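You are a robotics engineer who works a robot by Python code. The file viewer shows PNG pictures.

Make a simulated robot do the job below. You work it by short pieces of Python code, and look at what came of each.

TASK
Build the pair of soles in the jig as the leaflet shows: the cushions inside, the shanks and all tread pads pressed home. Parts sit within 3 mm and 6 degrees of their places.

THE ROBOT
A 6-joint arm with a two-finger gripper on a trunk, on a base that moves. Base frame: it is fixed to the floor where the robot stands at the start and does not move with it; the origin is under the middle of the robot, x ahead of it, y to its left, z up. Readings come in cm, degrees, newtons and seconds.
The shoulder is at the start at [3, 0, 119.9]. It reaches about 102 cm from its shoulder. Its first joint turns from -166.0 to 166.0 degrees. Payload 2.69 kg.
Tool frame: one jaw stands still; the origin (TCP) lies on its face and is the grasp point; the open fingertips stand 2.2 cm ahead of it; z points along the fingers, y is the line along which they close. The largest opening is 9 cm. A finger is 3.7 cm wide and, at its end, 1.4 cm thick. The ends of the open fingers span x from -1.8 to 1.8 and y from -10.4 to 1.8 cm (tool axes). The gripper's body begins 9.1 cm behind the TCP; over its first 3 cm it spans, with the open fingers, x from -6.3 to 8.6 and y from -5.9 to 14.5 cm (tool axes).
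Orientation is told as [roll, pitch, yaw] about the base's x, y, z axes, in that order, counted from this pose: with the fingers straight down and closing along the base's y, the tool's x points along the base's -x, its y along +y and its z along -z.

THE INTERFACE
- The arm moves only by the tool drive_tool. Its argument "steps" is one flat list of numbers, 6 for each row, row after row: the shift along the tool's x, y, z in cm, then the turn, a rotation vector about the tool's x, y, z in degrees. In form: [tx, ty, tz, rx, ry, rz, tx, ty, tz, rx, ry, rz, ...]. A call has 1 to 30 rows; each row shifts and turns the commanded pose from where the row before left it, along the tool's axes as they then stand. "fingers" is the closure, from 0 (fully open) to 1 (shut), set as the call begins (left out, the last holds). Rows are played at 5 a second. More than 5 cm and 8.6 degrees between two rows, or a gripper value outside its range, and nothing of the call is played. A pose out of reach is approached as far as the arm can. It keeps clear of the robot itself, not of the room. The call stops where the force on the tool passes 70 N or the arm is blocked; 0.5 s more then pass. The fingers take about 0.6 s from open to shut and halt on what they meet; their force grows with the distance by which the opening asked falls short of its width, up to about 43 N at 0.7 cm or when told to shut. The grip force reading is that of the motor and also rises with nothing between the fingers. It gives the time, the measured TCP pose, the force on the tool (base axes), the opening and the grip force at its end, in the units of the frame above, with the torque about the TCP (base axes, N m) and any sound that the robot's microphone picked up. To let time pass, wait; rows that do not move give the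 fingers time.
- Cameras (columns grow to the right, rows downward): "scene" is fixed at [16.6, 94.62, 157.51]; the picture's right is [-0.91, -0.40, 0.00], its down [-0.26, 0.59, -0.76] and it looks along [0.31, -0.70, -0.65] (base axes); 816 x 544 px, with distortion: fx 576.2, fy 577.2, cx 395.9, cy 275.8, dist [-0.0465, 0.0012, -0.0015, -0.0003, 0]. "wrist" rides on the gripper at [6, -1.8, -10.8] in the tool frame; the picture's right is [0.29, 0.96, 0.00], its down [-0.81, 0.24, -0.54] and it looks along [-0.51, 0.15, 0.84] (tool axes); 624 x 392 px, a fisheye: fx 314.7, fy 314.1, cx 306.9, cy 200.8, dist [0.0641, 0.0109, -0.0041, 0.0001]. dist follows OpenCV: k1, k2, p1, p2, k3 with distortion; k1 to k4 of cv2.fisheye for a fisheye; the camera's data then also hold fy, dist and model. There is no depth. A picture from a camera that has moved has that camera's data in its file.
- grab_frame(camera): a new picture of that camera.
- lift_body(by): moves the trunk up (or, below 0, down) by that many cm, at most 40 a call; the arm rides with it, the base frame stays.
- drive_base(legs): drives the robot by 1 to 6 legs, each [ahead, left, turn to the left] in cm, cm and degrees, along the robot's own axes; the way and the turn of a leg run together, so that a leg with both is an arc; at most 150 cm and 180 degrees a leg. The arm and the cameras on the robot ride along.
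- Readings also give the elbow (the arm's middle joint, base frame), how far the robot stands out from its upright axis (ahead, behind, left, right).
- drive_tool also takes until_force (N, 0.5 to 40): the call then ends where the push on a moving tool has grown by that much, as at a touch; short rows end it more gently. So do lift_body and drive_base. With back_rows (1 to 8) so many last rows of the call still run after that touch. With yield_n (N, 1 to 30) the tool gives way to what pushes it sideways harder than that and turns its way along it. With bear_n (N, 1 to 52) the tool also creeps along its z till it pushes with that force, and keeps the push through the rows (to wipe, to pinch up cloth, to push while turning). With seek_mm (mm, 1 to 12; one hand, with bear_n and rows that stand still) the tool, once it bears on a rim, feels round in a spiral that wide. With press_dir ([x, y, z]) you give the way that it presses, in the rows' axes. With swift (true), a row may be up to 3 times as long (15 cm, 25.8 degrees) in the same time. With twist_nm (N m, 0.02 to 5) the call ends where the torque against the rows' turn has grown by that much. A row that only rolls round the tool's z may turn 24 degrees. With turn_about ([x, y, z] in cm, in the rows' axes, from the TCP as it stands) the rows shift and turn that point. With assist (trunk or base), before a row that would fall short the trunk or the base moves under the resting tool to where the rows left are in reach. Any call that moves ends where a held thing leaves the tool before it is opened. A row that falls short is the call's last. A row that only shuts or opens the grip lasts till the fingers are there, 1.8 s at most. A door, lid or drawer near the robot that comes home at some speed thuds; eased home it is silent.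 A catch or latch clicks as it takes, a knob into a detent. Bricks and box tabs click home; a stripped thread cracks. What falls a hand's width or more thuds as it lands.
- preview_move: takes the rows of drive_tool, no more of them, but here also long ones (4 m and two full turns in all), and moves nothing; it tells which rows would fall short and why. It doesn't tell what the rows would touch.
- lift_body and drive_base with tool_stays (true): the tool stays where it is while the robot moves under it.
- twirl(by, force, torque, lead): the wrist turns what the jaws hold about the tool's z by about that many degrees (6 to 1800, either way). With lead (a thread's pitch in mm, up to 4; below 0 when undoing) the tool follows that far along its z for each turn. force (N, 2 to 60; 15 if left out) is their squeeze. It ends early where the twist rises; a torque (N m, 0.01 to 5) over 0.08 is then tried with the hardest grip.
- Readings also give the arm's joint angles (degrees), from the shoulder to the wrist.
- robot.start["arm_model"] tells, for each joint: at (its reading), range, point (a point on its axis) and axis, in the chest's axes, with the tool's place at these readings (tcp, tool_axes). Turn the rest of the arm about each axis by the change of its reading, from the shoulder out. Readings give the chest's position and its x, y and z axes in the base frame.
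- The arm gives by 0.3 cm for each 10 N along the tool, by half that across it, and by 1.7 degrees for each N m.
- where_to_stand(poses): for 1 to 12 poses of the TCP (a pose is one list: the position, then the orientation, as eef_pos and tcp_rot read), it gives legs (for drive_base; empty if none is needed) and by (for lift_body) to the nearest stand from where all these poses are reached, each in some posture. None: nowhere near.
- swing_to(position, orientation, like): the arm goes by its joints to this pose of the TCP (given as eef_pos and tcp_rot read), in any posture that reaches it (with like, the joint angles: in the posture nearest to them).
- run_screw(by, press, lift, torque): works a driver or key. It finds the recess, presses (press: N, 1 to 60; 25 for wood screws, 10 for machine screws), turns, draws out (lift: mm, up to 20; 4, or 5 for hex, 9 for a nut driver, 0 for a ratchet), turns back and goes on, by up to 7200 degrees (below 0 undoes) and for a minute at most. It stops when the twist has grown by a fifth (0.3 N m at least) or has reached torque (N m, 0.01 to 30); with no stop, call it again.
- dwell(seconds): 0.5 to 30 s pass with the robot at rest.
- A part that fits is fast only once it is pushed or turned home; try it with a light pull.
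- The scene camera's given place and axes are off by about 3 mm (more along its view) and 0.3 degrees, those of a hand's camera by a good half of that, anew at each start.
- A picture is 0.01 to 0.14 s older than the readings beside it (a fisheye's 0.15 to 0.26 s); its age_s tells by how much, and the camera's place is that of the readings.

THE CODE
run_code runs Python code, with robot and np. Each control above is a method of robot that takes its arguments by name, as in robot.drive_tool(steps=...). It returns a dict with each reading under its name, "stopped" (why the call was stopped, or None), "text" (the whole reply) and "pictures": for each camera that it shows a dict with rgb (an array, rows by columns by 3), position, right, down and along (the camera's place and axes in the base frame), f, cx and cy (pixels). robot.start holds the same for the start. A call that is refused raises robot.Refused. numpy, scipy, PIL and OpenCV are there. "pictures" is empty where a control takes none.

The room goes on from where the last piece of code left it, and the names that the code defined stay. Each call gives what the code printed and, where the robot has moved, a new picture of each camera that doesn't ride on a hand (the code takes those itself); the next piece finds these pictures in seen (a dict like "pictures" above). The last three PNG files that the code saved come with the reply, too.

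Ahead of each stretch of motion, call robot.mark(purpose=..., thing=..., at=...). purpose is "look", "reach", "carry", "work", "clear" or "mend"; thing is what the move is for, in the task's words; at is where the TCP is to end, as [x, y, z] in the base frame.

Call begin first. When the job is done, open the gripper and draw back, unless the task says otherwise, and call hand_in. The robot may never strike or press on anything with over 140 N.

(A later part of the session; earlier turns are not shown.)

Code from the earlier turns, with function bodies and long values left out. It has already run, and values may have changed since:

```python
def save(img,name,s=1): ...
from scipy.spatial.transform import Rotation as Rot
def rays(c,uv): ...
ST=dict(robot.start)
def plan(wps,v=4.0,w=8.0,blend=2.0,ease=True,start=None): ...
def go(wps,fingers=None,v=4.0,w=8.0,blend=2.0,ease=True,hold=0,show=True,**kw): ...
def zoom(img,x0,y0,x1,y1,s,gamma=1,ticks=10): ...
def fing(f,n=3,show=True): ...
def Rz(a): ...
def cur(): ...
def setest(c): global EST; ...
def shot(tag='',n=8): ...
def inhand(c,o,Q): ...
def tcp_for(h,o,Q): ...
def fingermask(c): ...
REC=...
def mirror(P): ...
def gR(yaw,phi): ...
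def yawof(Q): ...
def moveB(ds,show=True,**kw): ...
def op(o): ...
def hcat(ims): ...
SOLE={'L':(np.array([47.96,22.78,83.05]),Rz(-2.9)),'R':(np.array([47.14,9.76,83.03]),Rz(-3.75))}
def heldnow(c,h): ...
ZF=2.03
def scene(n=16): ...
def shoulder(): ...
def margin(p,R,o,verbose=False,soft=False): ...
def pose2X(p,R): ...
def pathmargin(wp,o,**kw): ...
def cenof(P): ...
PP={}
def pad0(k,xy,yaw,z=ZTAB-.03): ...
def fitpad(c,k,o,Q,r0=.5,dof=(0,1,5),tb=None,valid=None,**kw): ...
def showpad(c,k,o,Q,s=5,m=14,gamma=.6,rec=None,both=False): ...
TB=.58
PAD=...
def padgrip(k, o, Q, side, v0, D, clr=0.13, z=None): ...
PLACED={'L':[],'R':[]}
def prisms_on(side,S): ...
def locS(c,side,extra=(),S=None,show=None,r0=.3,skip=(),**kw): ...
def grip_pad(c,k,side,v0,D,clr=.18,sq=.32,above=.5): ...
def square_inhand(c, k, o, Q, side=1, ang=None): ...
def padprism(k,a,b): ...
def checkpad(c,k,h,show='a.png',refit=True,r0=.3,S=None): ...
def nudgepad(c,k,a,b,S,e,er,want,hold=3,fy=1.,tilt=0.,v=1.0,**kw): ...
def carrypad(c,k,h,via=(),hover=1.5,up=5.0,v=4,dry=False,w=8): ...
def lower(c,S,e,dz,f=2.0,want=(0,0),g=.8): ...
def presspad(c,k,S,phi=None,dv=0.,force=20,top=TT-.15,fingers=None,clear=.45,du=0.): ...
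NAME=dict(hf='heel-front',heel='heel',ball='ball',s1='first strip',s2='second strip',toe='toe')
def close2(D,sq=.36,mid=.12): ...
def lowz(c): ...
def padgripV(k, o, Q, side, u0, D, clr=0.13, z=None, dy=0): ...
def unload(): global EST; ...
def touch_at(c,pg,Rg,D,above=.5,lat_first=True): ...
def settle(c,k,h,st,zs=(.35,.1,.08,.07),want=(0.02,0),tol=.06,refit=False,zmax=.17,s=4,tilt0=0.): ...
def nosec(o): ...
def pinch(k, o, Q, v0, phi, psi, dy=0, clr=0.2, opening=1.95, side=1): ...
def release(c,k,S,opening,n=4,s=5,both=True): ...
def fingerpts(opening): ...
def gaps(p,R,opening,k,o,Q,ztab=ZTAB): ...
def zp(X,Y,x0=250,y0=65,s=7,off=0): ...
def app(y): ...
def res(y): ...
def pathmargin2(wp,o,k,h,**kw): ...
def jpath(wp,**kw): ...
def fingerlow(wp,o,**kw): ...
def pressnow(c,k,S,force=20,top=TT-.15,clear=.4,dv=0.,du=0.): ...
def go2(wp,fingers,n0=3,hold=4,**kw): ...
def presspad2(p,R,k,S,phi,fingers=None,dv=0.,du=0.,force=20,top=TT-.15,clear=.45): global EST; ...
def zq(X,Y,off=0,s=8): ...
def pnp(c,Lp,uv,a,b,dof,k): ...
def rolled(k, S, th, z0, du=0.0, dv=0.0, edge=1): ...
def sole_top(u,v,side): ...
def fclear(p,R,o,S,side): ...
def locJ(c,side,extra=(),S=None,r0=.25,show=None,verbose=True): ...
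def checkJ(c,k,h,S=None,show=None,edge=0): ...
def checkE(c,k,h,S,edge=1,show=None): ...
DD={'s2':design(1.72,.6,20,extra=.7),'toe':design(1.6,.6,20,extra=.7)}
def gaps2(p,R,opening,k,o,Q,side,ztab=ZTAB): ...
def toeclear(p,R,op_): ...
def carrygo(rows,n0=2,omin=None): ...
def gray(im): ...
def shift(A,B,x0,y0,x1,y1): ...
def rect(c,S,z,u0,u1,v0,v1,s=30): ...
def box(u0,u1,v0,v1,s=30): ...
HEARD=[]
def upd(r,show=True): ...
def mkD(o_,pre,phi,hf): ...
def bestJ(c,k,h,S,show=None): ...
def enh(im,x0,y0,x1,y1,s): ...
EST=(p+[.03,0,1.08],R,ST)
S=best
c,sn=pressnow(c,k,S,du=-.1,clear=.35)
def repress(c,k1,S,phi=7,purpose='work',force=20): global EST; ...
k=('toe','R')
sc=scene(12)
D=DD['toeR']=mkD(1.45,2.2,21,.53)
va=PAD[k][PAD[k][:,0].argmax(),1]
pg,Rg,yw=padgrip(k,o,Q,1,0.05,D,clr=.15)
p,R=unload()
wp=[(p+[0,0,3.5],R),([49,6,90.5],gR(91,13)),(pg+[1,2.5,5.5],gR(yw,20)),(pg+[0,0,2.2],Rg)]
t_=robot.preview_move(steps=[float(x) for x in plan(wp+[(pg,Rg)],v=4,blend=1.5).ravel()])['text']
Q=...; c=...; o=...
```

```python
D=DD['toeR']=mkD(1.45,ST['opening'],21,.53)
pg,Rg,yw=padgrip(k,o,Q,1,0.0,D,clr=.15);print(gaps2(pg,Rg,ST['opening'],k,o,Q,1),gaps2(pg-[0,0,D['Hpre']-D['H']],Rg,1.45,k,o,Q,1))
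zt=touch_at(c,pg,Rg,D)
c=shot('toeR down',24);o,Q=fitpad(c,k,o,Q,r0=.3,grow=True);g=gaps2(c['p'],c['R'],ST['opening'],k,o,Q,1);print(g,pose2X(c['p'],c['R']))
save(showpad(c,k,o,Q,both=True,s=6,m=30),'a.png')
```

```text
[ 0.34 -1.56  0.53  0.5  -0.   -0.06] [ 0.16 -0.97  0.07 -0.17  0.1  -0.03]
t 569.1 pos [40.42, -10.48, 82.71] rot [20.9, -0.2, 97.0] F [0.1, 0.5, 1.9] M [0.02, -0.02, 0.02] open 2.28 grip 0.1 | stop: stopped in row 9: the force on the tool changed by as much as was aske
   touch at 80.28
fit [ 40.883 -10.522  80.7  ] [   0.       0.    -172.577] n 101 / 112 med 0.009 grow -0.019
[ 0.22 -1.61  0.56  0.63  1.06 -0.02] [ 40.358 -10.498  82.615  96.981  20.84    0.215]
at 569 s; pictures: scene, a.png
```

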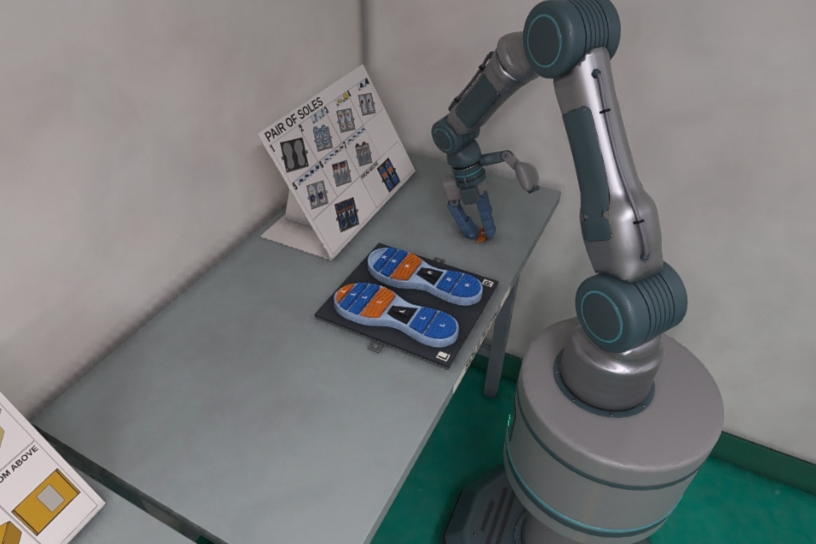

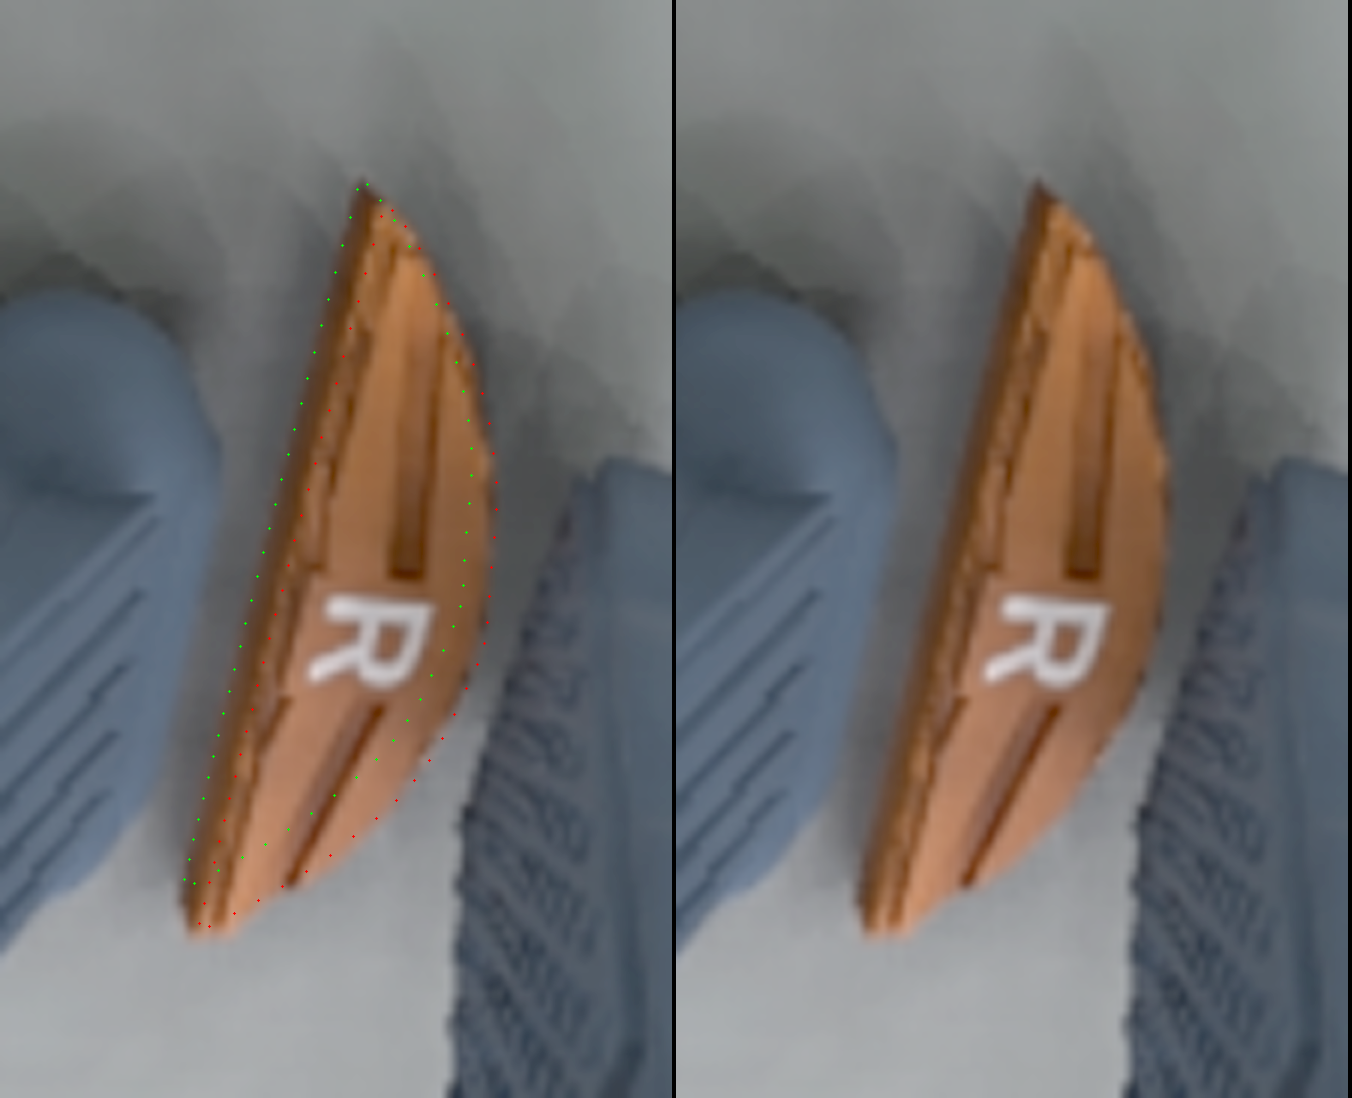

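```python
cd,od,Qd=c,o,Q
setest(c);s=D['Hpre']-D['H'];d=Q@[.04,0,0]
moveB([(d[0],d[1],-.25),(d[0],d[1],-s+.25-.04),(0,0,0),(0,0,0)],fingers=op(1.58))
r=fing(op(1.45-.36),3)
cg=shot('toeR grip',16);print(lowz(cg),pose2X(cg['p'],cg['R']))
p0,R0_=unload()
robot.mark(purpose='carry',thing='R toe tread pad',at=[59.5,9.1,85.3])
if r['opening']>1.2 and r['grip_force']>8: r=go([(p0+[0,0,1.3],R0_)],v=.8,ease=False,hold=2)
c=shot('toeR lifted',24)
X0_,Y0_=245,82
save(hcat([zoom(x['rgb'],X0_,Y0_,X0_+80,Y0_+145,8,.6,0) for x in (cd,cg,c)]),'a.png')
```

```text
t 569.9 pos [40.44, -10.36, 82.18] rot [20.8, -0.2, 97.0] F [1.0, 0.2, 1.6] M [-0.02, -0.09, 0.07] open 1.55 grip 0.1 | stop: 
    ['mean force: [0.56, 0.71, 2.61]']
t 571.3 pos [40.41, -10.46, 82.25] rot [20.8, -0.3, 97.0] F [-0.8, 0.2, 1.1] M [-0.02, 0.03, -0.03] open 1.36 grip 19.6 | stop: 
    ['mean force: [1.21, 0.48, 2.46]']
80.225172808699 [ 40.312 -10.478  82.123  97.012  20.769   0.311]
t 572.2 pos [40.47, -10.28, 83.47] rot [20.8, -0.3, 97.0] F [-0.5, -0.6, 0.4] M [-0.05, -0.03, 0.01] open 1.36 grip 20.0 | stop: 
    ['mean force: [-0.39, 0.1, 0.14]']
at 572 s; pictures: scene, a.png
```

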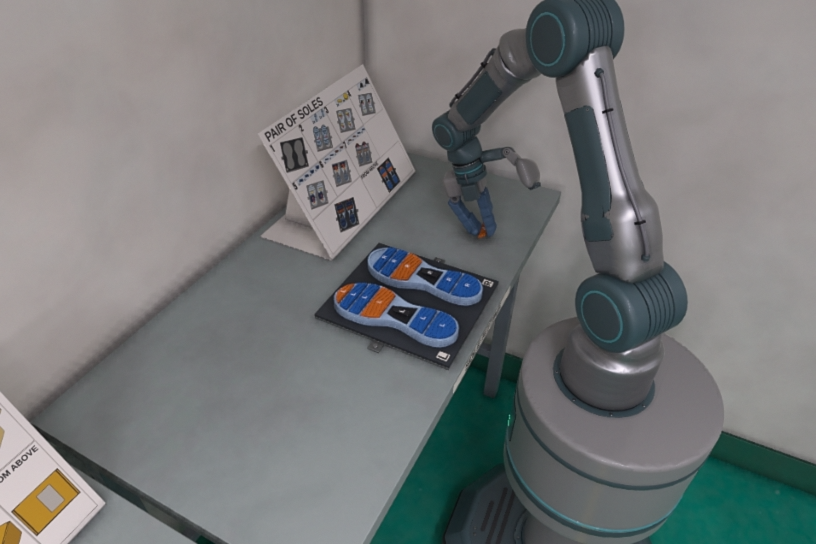

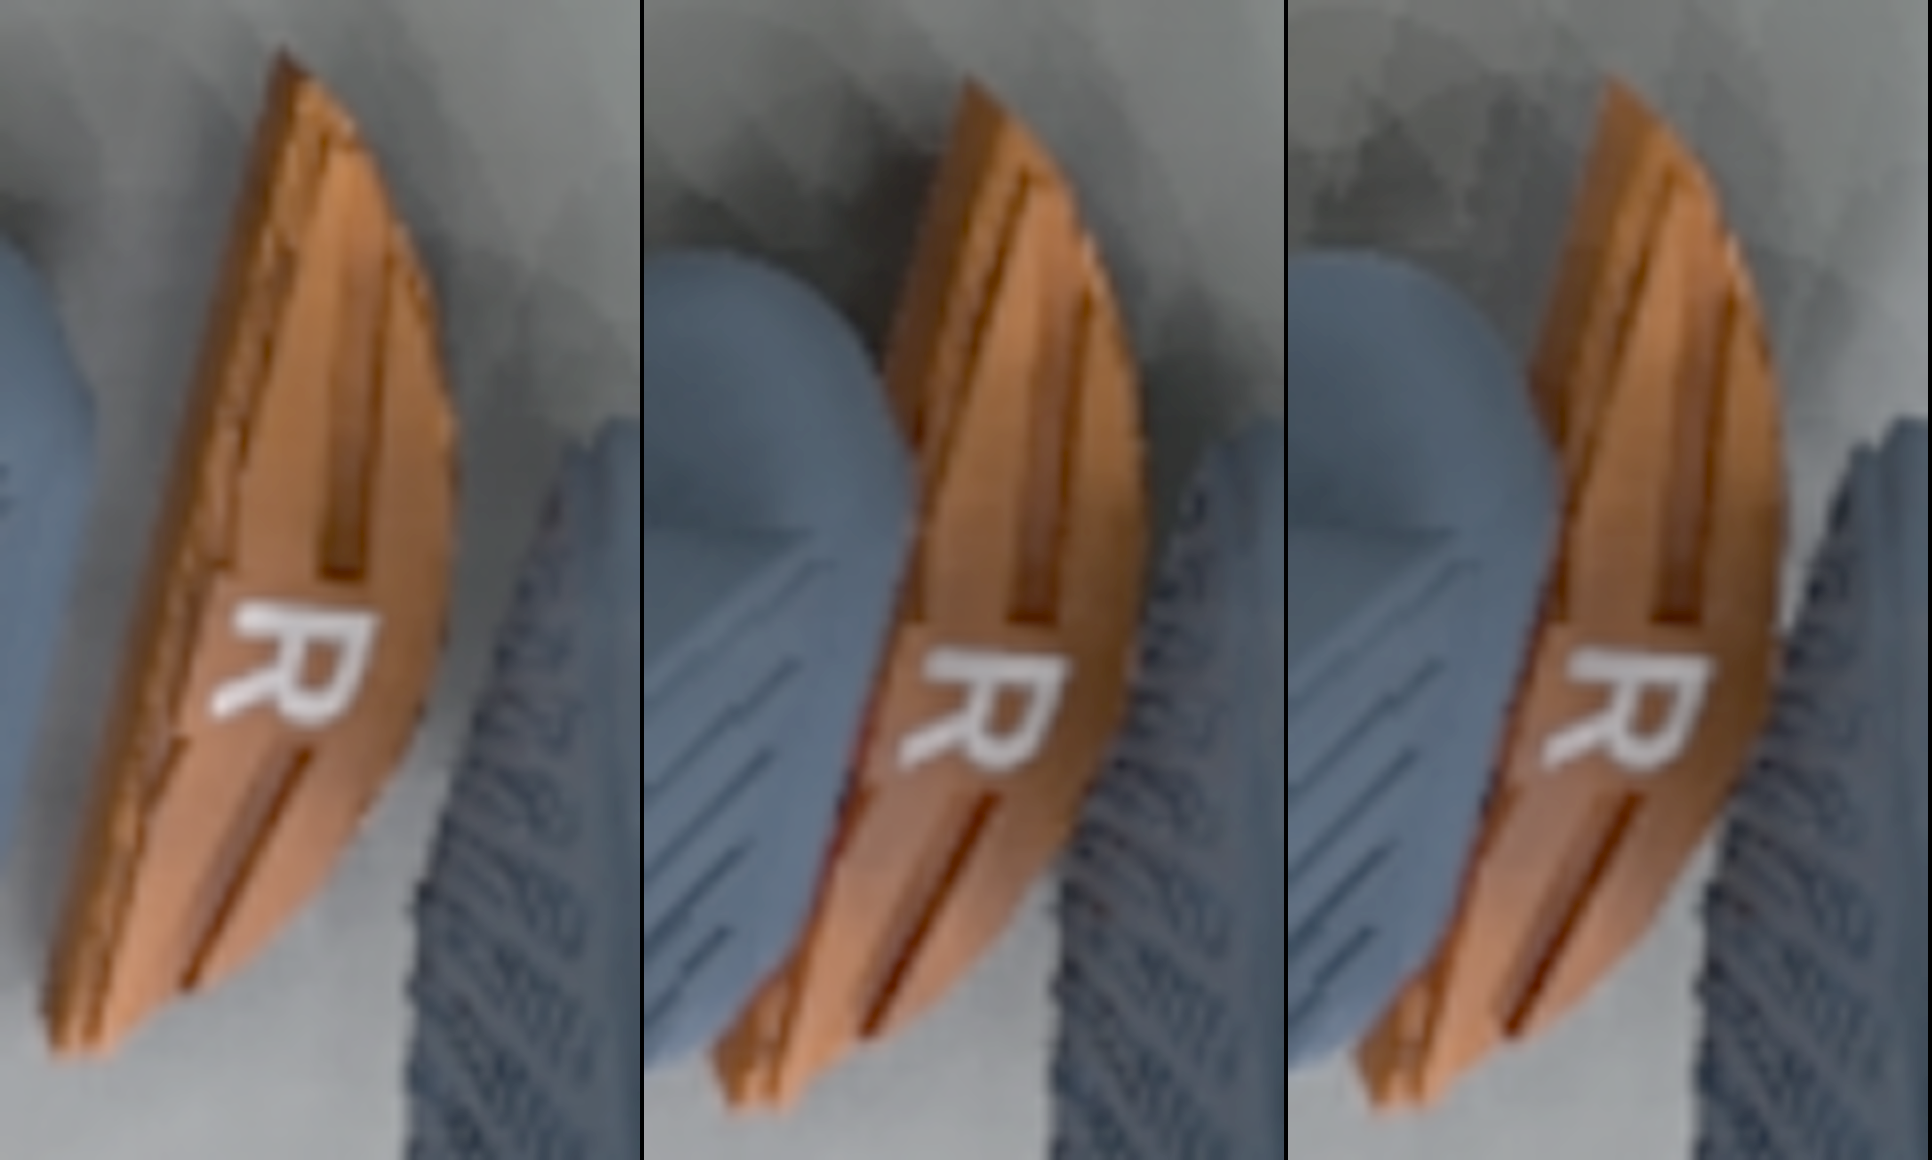

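```python
A_=[zq(*q) for q in [(283,42),(308,80),(42,1012),(57,1057),(105,1057),(236,612),(378,617),(215,713),(320,578),(362,580),(308,750),(185,992),(392,255),(232,570)]]
B_=[zq(*q,off=1288) for q in [(1613,72),(1648,113),(1355,1055),(1376,1108),(1428,1108),(1570,660),(1713,665),(1547,765),(1655,622),(1697,624),(1638,795),(1510,1038),(1732,290),(1564,620)]]
hz=np.array([-TB,0,-TB,0,.24,.24,.24,.24,.24,.24,.24,.2,.2,.24])
dr=rays(cd,np.array(A_));t=(od[2]+hz-cd['position'][2])/dr[:,2];W=cd['position']+dr*t[:,None];Lp4=(W-od)@Qd;print(Lp4.round(2))
a0=od+(c['p']-cg['p'])
a6,b6=pnp(c,Lp4,B_,a0,Qd,range(6),k);a,b=pnp(c,Lp4,B_,a0,Qd,(0,1,2,4,5),k)
h=inhand(c,a,b);og,Qg=heldnow(cg,h);print('at grip: heel edge z',(og+Qg@[10.57,0,-TB])[2].round(2),'apex',(og+Qg@[12.25,0,-TB])[2].round(2),'yaw vs hand',yawof(b)-pose2X(c['p'],c['R'])[3]-90+360)
save(showpad(c,k,a,b,both=True,s=7,m=16),'a.png')
S=SOLE['R']
for th in (6,8,10,12,14):
    pT,RT=tcp_for(h,*rolled(k,S,th,0));print(th,pose2X(pT,RT).round(1),fclear(pT,RT,1.36,S,'R'),fclear(pT,RT,1.72,S,'R'))
```

```text
[[10.57  3.15 -0.58]
 [10.54  3.12  0.  ]
 [10.59 -3.01 -0.58]
 [10.54 -2.91  0.  ]
 [10.75 -2.72  0.24]
 [10.83  0.29  0.24]
 [11.64  0.34  0.24]
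 [10.87 -0.34  0.24]
 [11.25  0.54  0.24]
 [11.48  0.55  0.24]
 [11.46 -0.53  0.24]
 [11.15 -2.25  0.2 ]
 [11.15  2.36  0.2 ]
 [10.75  0.53  0.24]]
[0.09 0.04 0.09 1.34 3.21 0.35] max 0.6 rms 0.21
[ 0.14 -0.02 -0.02  2.46 -0.21] max 0.72 rms 0.29
at grip: heel edge z 80.13 apex 80.06 yaw vs hand 0.20748933522065727
6 [ 59.1   9.   85.1 -94.1  17.2   0.3] [ 0.15 -0.24] [ 0.15 -0.46]
8 [ 59.2   9.   85.1 -94.1  15.2   0.3] [ 0.14 -0.15] [ 0.14 -0.37]
10 [ 59.2   9.   85.1 -94.1  13.2   0.3] [ 0.14 -0.07] [ 0.14 -0.28]
12 [ 59.3   9.   85.1 -94.1  11.2   0.3] [0.13 0.01] [ 0.13 -0.2 ]
14 [ 59.4   9.   85.1 -94.    9.2   0.3] [0.12 0.14] [ 0.12 -0.11]
at 572 s; pictures: a.png
```

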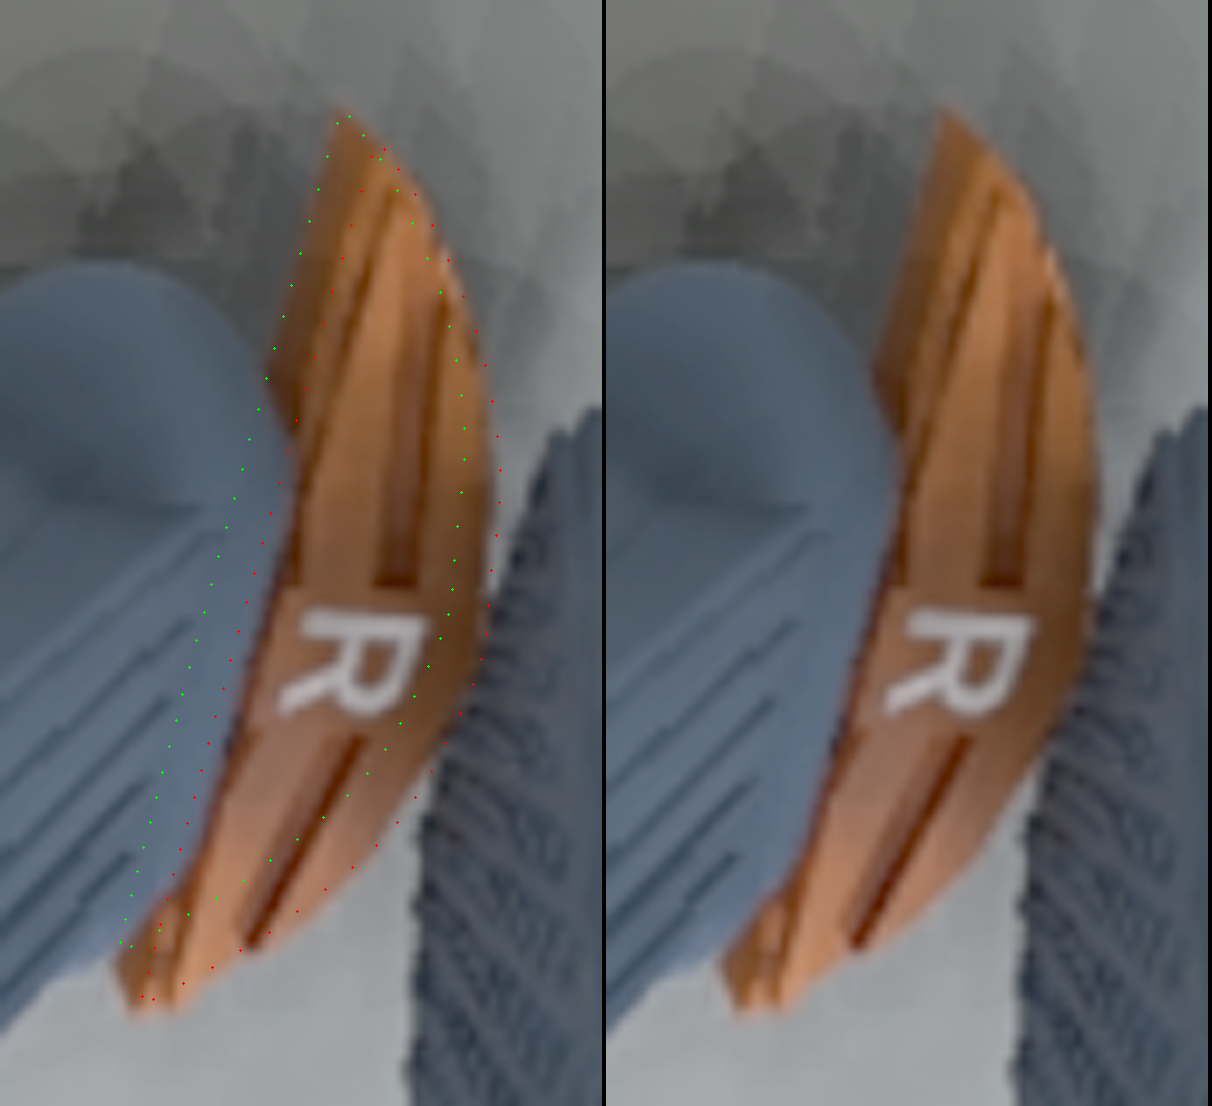

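```python
TH=16;setest(c);p0,R0_=cur();SH=shoulder()
pT,RT=tcp_for(h,*rolled(k,S,TH,1.5));print(pose2X(pT,RT));margin(pT-[0,0,1.5],RT,1.7,True)
wp=[(p0+[.5,.5,3.5],gR(92,20)),([47,-4,90.3],gR(25,14)),([54.5,5,90.3],gR(-50,10)),(pT+[-.3,0,1.4],RT),(pT,RT)]
M=pathmargin2(wp,1.36,k,h,v=3.6,w=8.4,blend=1.2);print(M);print(jpath(wp,v=3.6,w=8.4,blend=1.2)[::4])
t_=robot.preview_move(steps=[float(x) for x in plan(wp,v=3.6,w=8.4,blend=1.2)[:30].ravel()])['text'];print(t_)
if 'every row' in t_ and M[0].min()>1.5:
    robot.mark(purpose='carry',thing='R toe tread pad',at=[float(x) for x in (pT-[0,0,1.5]).round(1)])
    r=go(wp,v=3.6,w=8.4,blend=1.2,hold=4);cl=c
    c=shot('toeR over',24);a,b,S,e,er=bestJ(c,k,h,(np.array([47.1,9.87,83.03]),Rz(-3.85)),show='w.png')
    save(showpad(c,k,a,b,both=True,m=30,rec=S,s=6),'a.png')
```

```text
[ 59.453   8.965  86.648 -94.033   7.244   0.336]
leaflet 2.7 (block), back 17.4 (block), right 45.9 (block), strut 3.8 (block), table 9.0 (fixed) reach 50.0
[[ 9.   9.   9.   9.   9.   9.   9.   9.   9.   9.   9.   9.   9.   9.   9.   9.   9.   9.   9.   9.   8.4  7.2  6.1  5.2  4.1  3.4]
 [22.8 23.7 23.3 22.3 21.4 20.6 19.8 19.1 18.5 18.  17.4 16.8 16.2 15.7 15.3 14.9 14.6 14.2 13.8 13.2 12.4 11.7 10.9 10.1  9.1  8.4]
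 [82.5 84.9 85.4 85.8 86.2 86.6 86.9 87.3 87.7 88.1 88.2 88.2 88.2 88.2 88.2 88.2 88.2 88.2 88.2 87.9 87.5 87.1 86.7 86.2 85.5 84.5]]
[[  40.6  -10.2   84.6   37.1   27.3  110.8  -16.    58.6 -122.3    0. ]
 [  43.3   -7.6   88.3   37.    25.1  106.5   -5.3   65.7 -100.2    0. ]
 [  46.2   -4.8   89.9   36.7   22.9  106.5    4.9   64.8  -73.3    0. ]
 [  49.3   -1.2   90.3   33.7   20.2  109.7   11.8   58.7  -42.1    0. ]
 [  52.6    2.7   90.3   27.9   17.7  113.3   14.4   50.    -6.5    0. ]
 [  55.9    6.2   89.6   20.5   17.6  114.4   10.1   42.4   35.5    0. ]
 [  59.2    8.9   87.6   13.6   21.7  111.7    1.6   39.6   78.7    0. ]]
every row is in reach
t 578.3 pos [59.39, 8.81, 86.34] rot [7.3, -0.6, -93.9] F [-0.2, -0.2, 0.0] M [0.03, 0.01, 0.01] open 1.36 grip 19.5 | stop: 
    ['mean force: [-0.12, -0.38, -0.25]']
   candidates [(0.009, [47.07, 9.83, 83.04]), (0.009, [47.07, 9.83, 83.04]), (0.009, [47.07, 9.83, 83.04]), (0.009, [47.07, 9.83, 83.04]), (0.009, [47.07, 9.83, 83.04])]
joint [47.072  9.825 83.04 ] [-0.02 -0.   -3.7 ] n 48 68 med 0.008 grow 0.001
   bottom centre - place [ 0.174 -0.187  1.482] turn [-0.25 15.92 -0.2 ]
at 578 s; pictures: scene, w.png, a.png
```

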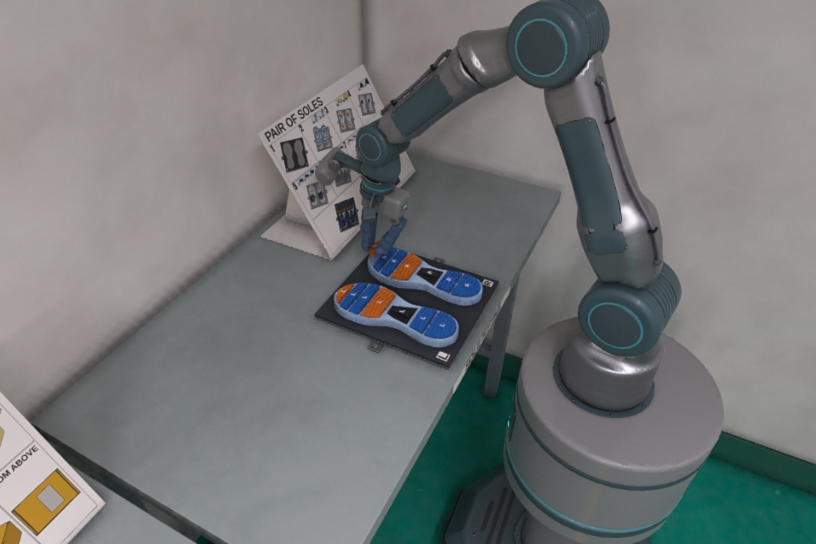

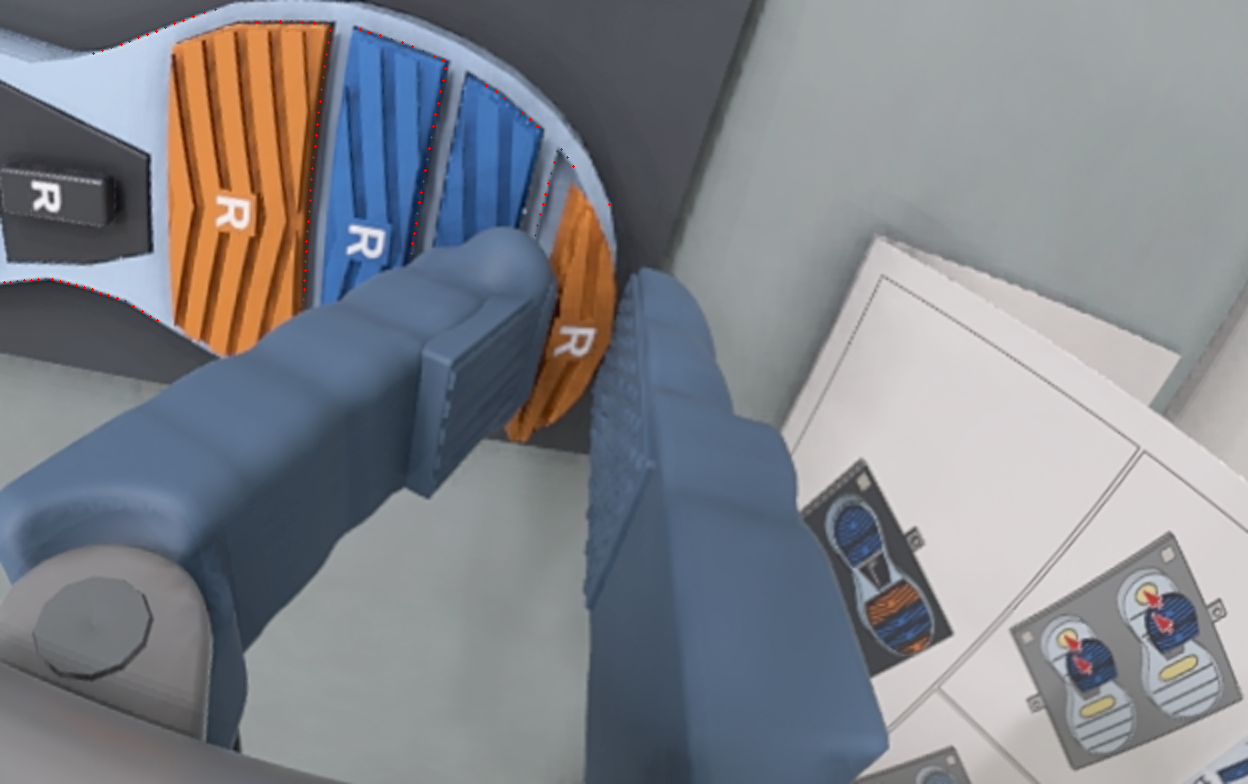

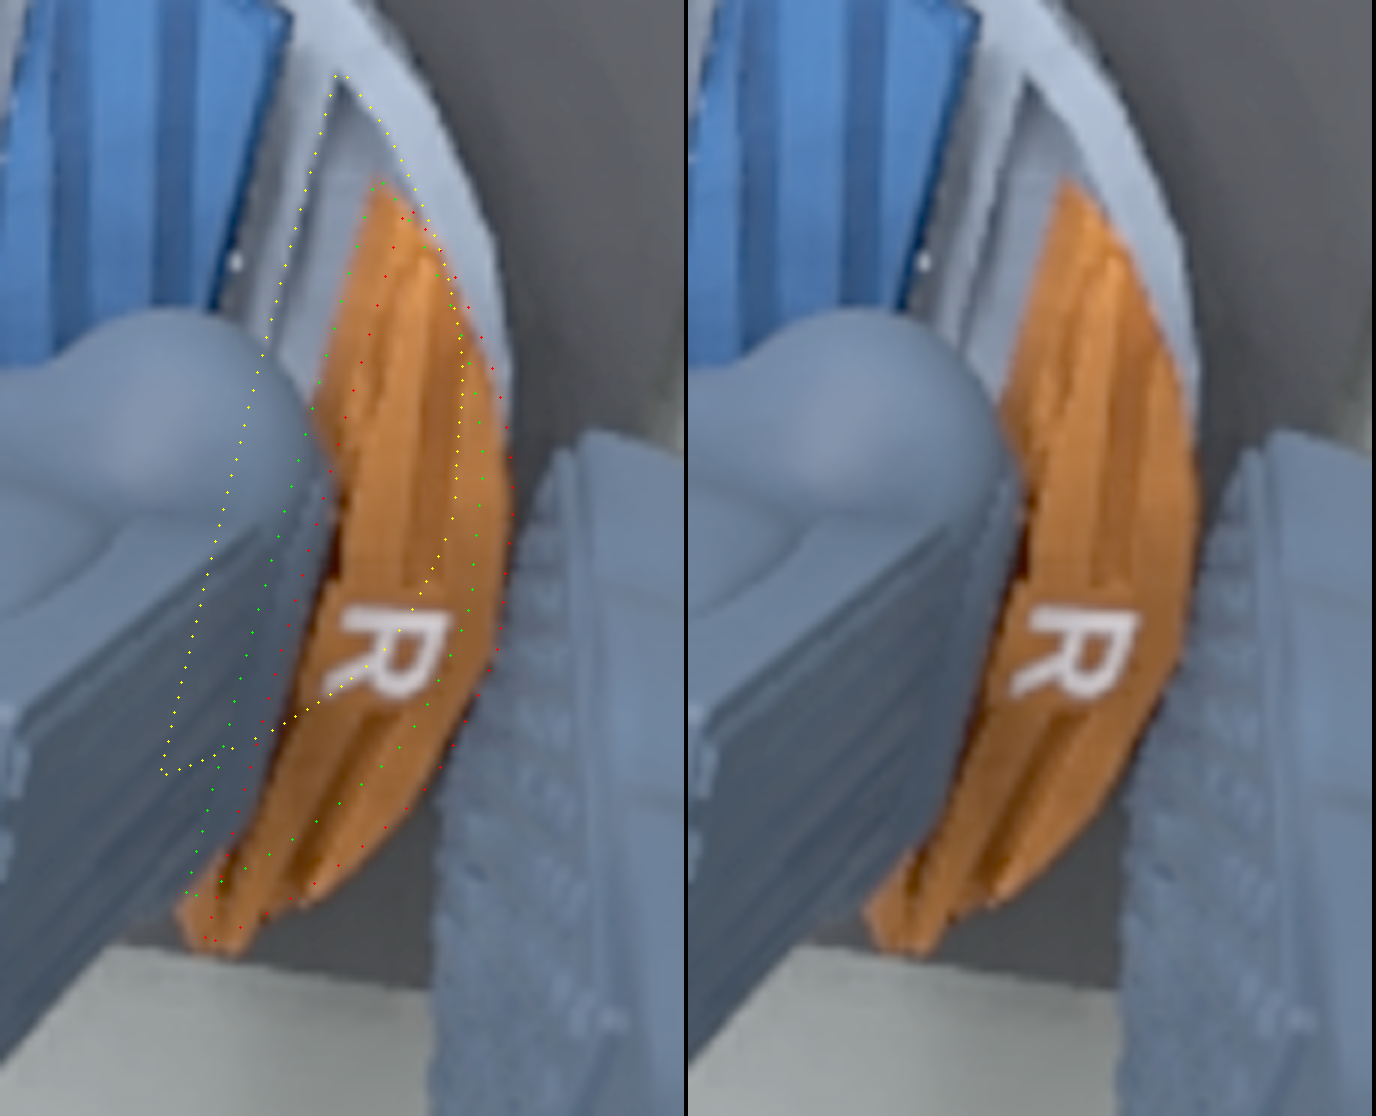

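```python
a,b,S,e,er=checkJ(c,k,h,S=(S[0],Rz(yawof(S[1]))),edge=1)
r=nudgepad(c,k,a,b,S,e,er,(-0.01,0.0,.35),fy=1.,tilt=0.,v=.6)
c=shot('toeR low',24);a,b,S,e,er=checkJ(c,k,h,S=(S[0],Rz(yawof(S[1]))),edge=1);print(fclear(c['p'],c['R'],1.36,S,'R'))
save(showpad(c,k,a,b,both=True,m=22,rec=S,s=7),'a.png')
```

```text
joint [47.072  9.825 83.04 ] [-0.02 -0.   -3.7 ] n 48 68 med 0.008 grow 0.001
   bottom edge - place [ 0.136 -0.19   1.205] turn [-0.25 15.92 -0.2 ]
t 579.4 pos [59.24, 8.99, 85.54] rot [7.3, -0.6, -93.9] F [0.1, 0.5, -0.1] M [-0.02, 0.03, 0.01] open 1.36 grip 19.4 | stop: 
    ['mean force: [-0.15, 0.05, -0.08]']
joint [47.03   9.806 83.057] [ 0.   -0.   -3.69] n 39 64 med 0.014 grow 0.002
   bottom edge - place [0.018 0.03  0.369] turn [-0.26 15.99 -0.2 ]
[0.48 0.59]
at 579 s; pictures: scene, a.png
```

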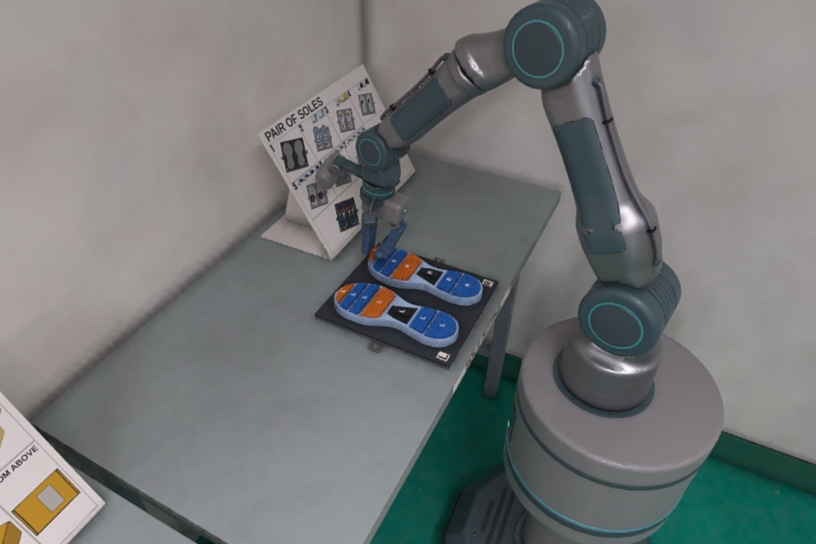

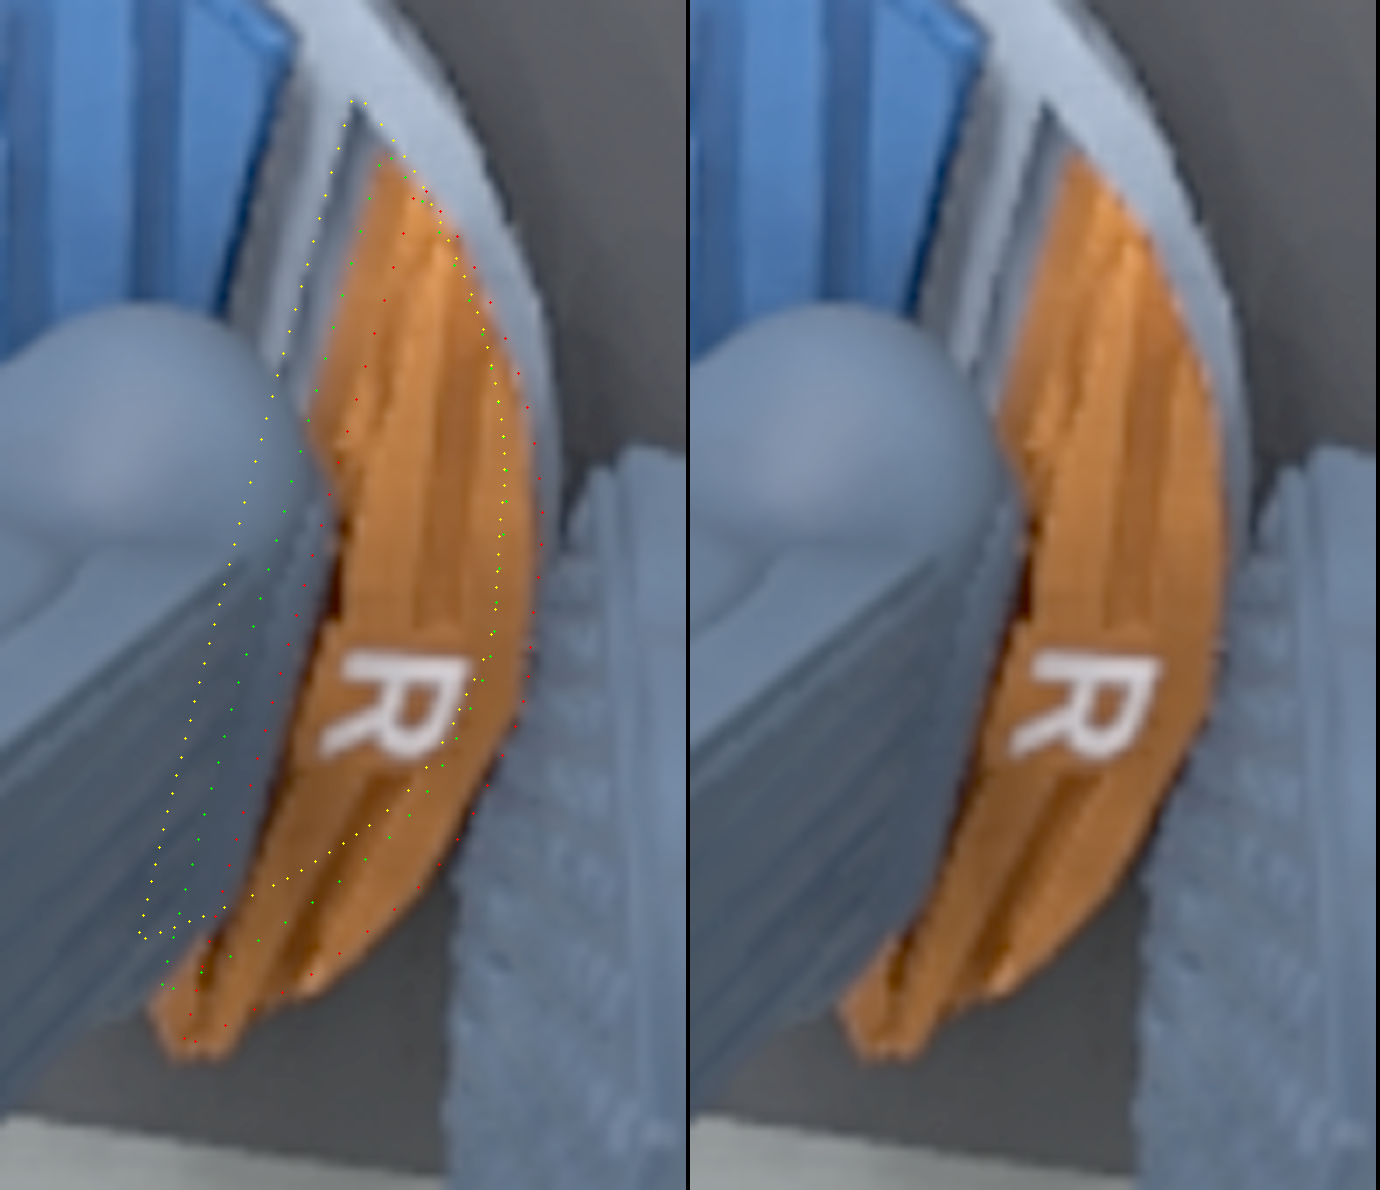

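```python
import inspect
print(HEARD[-6:])
print(cur())
```

```text
[(559.2, ['heard: snap'])]
(array([59.216,  9.013, 85.564]), array([[ 0.069,  0.99 ,  0.125],
       [ 0.998, -0.067, -0.019],
       [-0.01 ,  0.126, -0.992]]))
at 579 s; pictures: none, as the robot has not moved
```

```python
print(k,e,er,ST['opening'],ST['grip_force'] if 'grip_force' in ST else list(ST.keys()))
r=nudgepad(c,k,a,b,S,e,er,(-.01,0,0.0),fy=0,v=.2)
c=shot('toeR at rim')
a,b,S,e,er=checkJ(c,k,h,S=(S[0],Rz(yawof(S[1]))),edge=1,show='j.png')
print(fclear(c['p'],c['R'],ST['opening'],S,'R'),fclear(c['p'],c['R'],1.68,S,'R'))
save(showpad(c,k,a,b,s=5,rec=S,both=True),'p.png')
```

```text
('toe', 'R') [0.018 0.03  0.369] [-0.257 15.988 -0.201] 1.36 19.4
t 580.5 pos [59.24, 9.19, 85.16] rot [7.3, -0.6, -93.9] F [-0.6, -0.4, -0.3] M [0.03, 0.0, 0.04] open 1.36 grip 19.2 | stop: 
    ['mean force: [-0.12, 0.33, 0.57]']
joint [47.11   9.913 82.983] [-0.02  0.05 -3.69] n 34 62 med 0.01 grow 0.005
   bottom edge - place [-0.04   0.033 -0.009] turn [-0.22 15.87 -0.17]
[0.1  0.16] [ 0.1  -0.03]
at 581 s; pictures: scene, j.png, p.png
```

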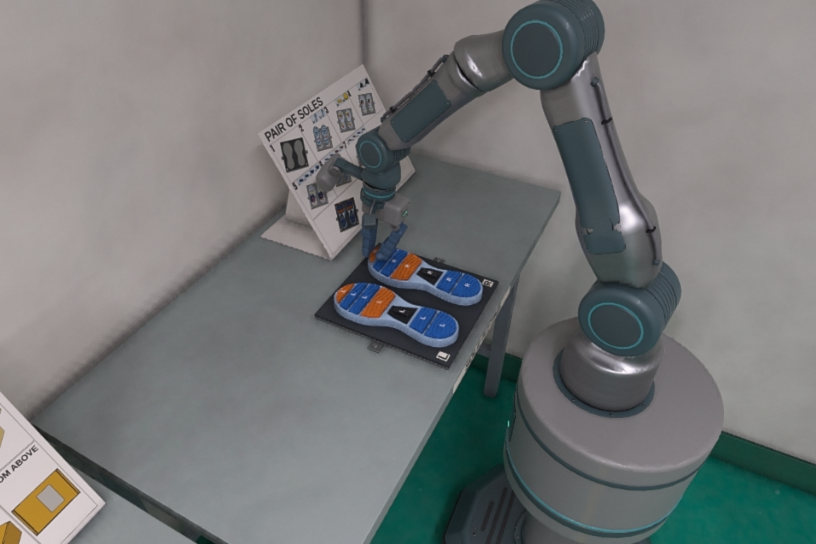

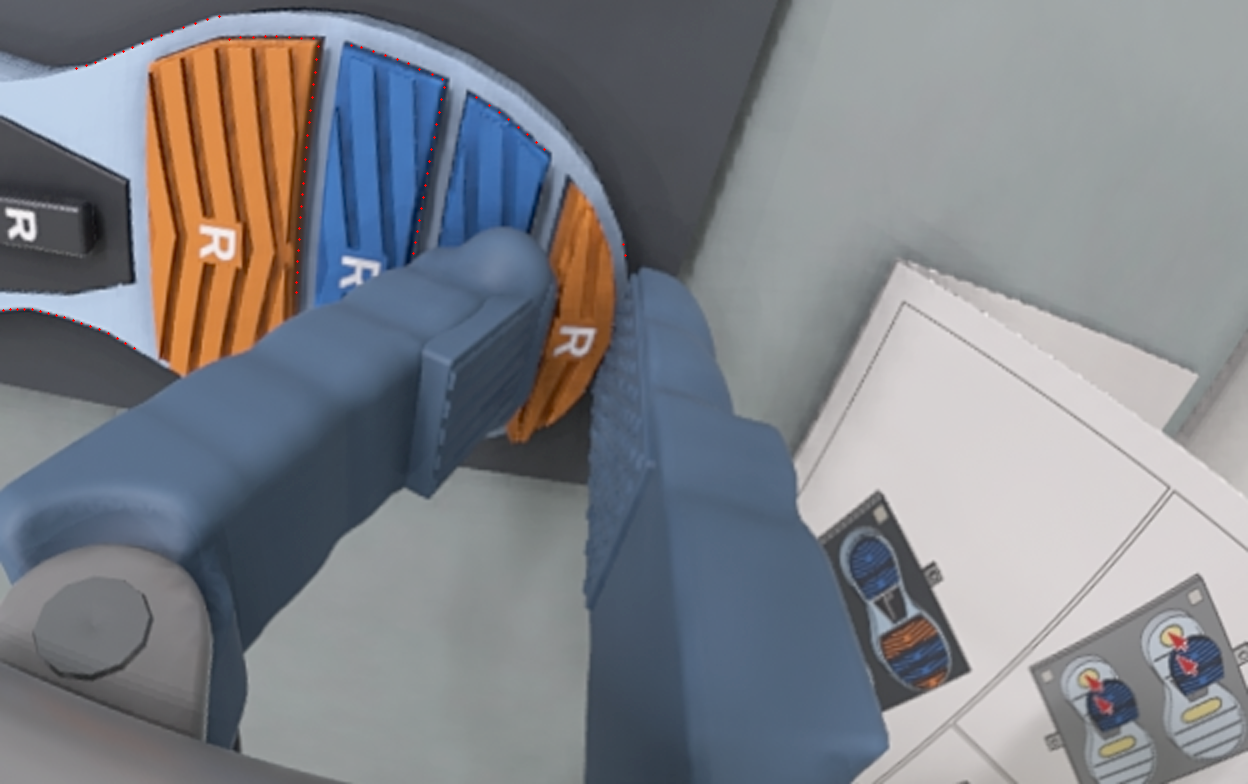

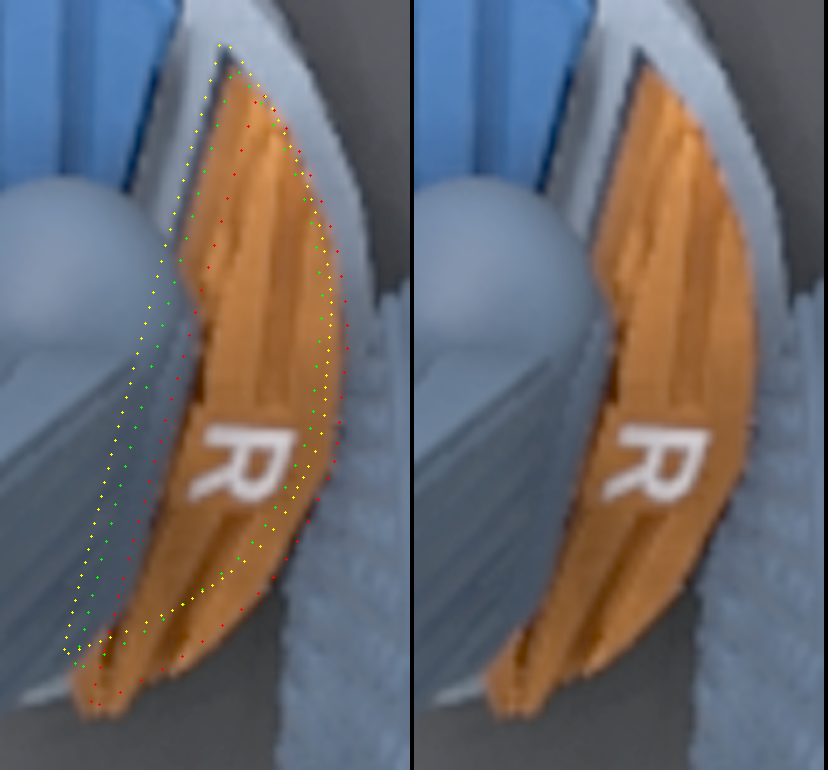

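```python
print(PAD[k].round(2));print(mirror(REC['toe']).round(2))
```

```text
[[12.26 -0.14]
 [12.24  0.03]
 [12.2   0.23]
 [12.14  0.46]
 [12.08  0.71]
 [12.04  0.94]
 [11.99  1.16]
 [11.91  1.37]
 [11.81  1.59]
 [11.7   1.81]
 [11.58  2.02]
 [11.44  2.22]
 [11.28  2.42]
 [11.12  2.62]
 [10.97  2.79]
 [10.81  2.95]
 [10.57  3.14]
 [10.57 -2.87]
 [10.75 -2.74]
 [10.93 -2.6 ]
 [11.1  -2.46]
 [11.27 -2.32]
 [11.43 -2.15]
 [11.59 -1.97]
 [11.74 -1.79]
 [11.88 -1.6 ]
 [11.99 -1.42]
 [12.07 -1.23]
 [12.13 -1.02]
 [12.18 -0.81]
 [12.2  -0.58]
 [12.24 -0.34]]
[[12.33 -0.14]
 [12.31  0.04]
 [12.27  0.24]
 [12.21  0.47]
 [12.15  0.72]
 [12.11  0.96]
 [12.05  1.18]
 [11.97  1.4 ]
 [11.87  1.62]
 [11.76  1.85]
 [11.63  2.06]
 [11.49  2.26]
 [11.34  2.47]
 [11.18  2.66]
 [11.02  2.84]
 [10.85  3.  ]
 [10.67  3.15]
 [10.5   3.28]
 [10.5  -3.  ]
 [10.6  -2.93]
 [10.79 -2.79]
 [10.97 -2.65]
 [11.15 -2.52]
 [11.32 -2.37]
 [11.48 -2.2 ]
 [11.64 -2.02]
 [11.79 -1.83]
 [11.93 -1.64]
 [12.05 -1.45]
 [12.14 -1.25]
 [12.2  -1.04]
 [12.24 -0.82]
 [12.27 -0.59]
 [12.31 -0.35]]
at 581 s; pictures: none, as the robot has not moved
```

```python
fm=fingermask(c)
c2=dict(c);c2['mask']=fm
for dof in ((0,1,5),(0,1,2,5),(0,1,4,5),(0,1,2,3,4,5)):
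    a2,b2=fitpad(c2,k,a,b,r0=.25,dof=dof,verbose=False)
    ce=np.r_[cenof(PAD[k]),0]
    out=[]
    for P in ([12.26,-.14,-TB],[10.57,3.14,-TB],[10.57,-2.87,-TB]):
        P=np.array(P);out.append((S[1].T@(a2+b2@P-S[0])-P*[1,1,0]).round(2))
    print(dof,out,Rot.from_matrix(S[1].T@b2).as_euler('xyz',degrees=True).round(1))
out=[]
for P in ([12.26,-.14,-TB],[10.57,3.14,-TB],[10.57,-2.87,-TB]):
    P=np.array(P);out.append((S[1].T@(a+b@P-S[0])-P*[1,1,0]).round(2))
print('model',out)
save(showpad(c,k,a2,b2,s=6,rec=S,both=True),'p.png')
```

```text
(0, 1, 5) [array([-0.01,  0.05, -0.02]), array([-0.02,  0.  ,  0.46]), array([0.13, 0.01, 0.43])] [ 0.2 15.9  1.5]
(0, 1, 2, 5) [array([-0.2 ,  0.12,  0.5 ]), array([-0.06,  0.16,  0.93]), array([-0.2 ,  0.16,  0.99])] [-0.6 15.9 -1.5]
(0, 1, 4, 5) [array([0.01, 0.06, 0.  ]), array([-0.02,  0.02,  0.44]), array([0.13, 0.02, 0.42])] [ 0.2 14.7  1.5]
(0, 1, 2, 3, 4, 5) [array([ 0.04, -0.04,  0.03]), array([ 0.04, -0.04, -0.07]), array([ 0.07, -0.01,  0.53])] [-5.8  7.5 -0.6]
model [array([-0.04,  0.03, -0.01]), array([0.03, 0.04, 0.44]), array([0.02, 0.04, 0.46])]
at 581 s; pictures: p.png
```

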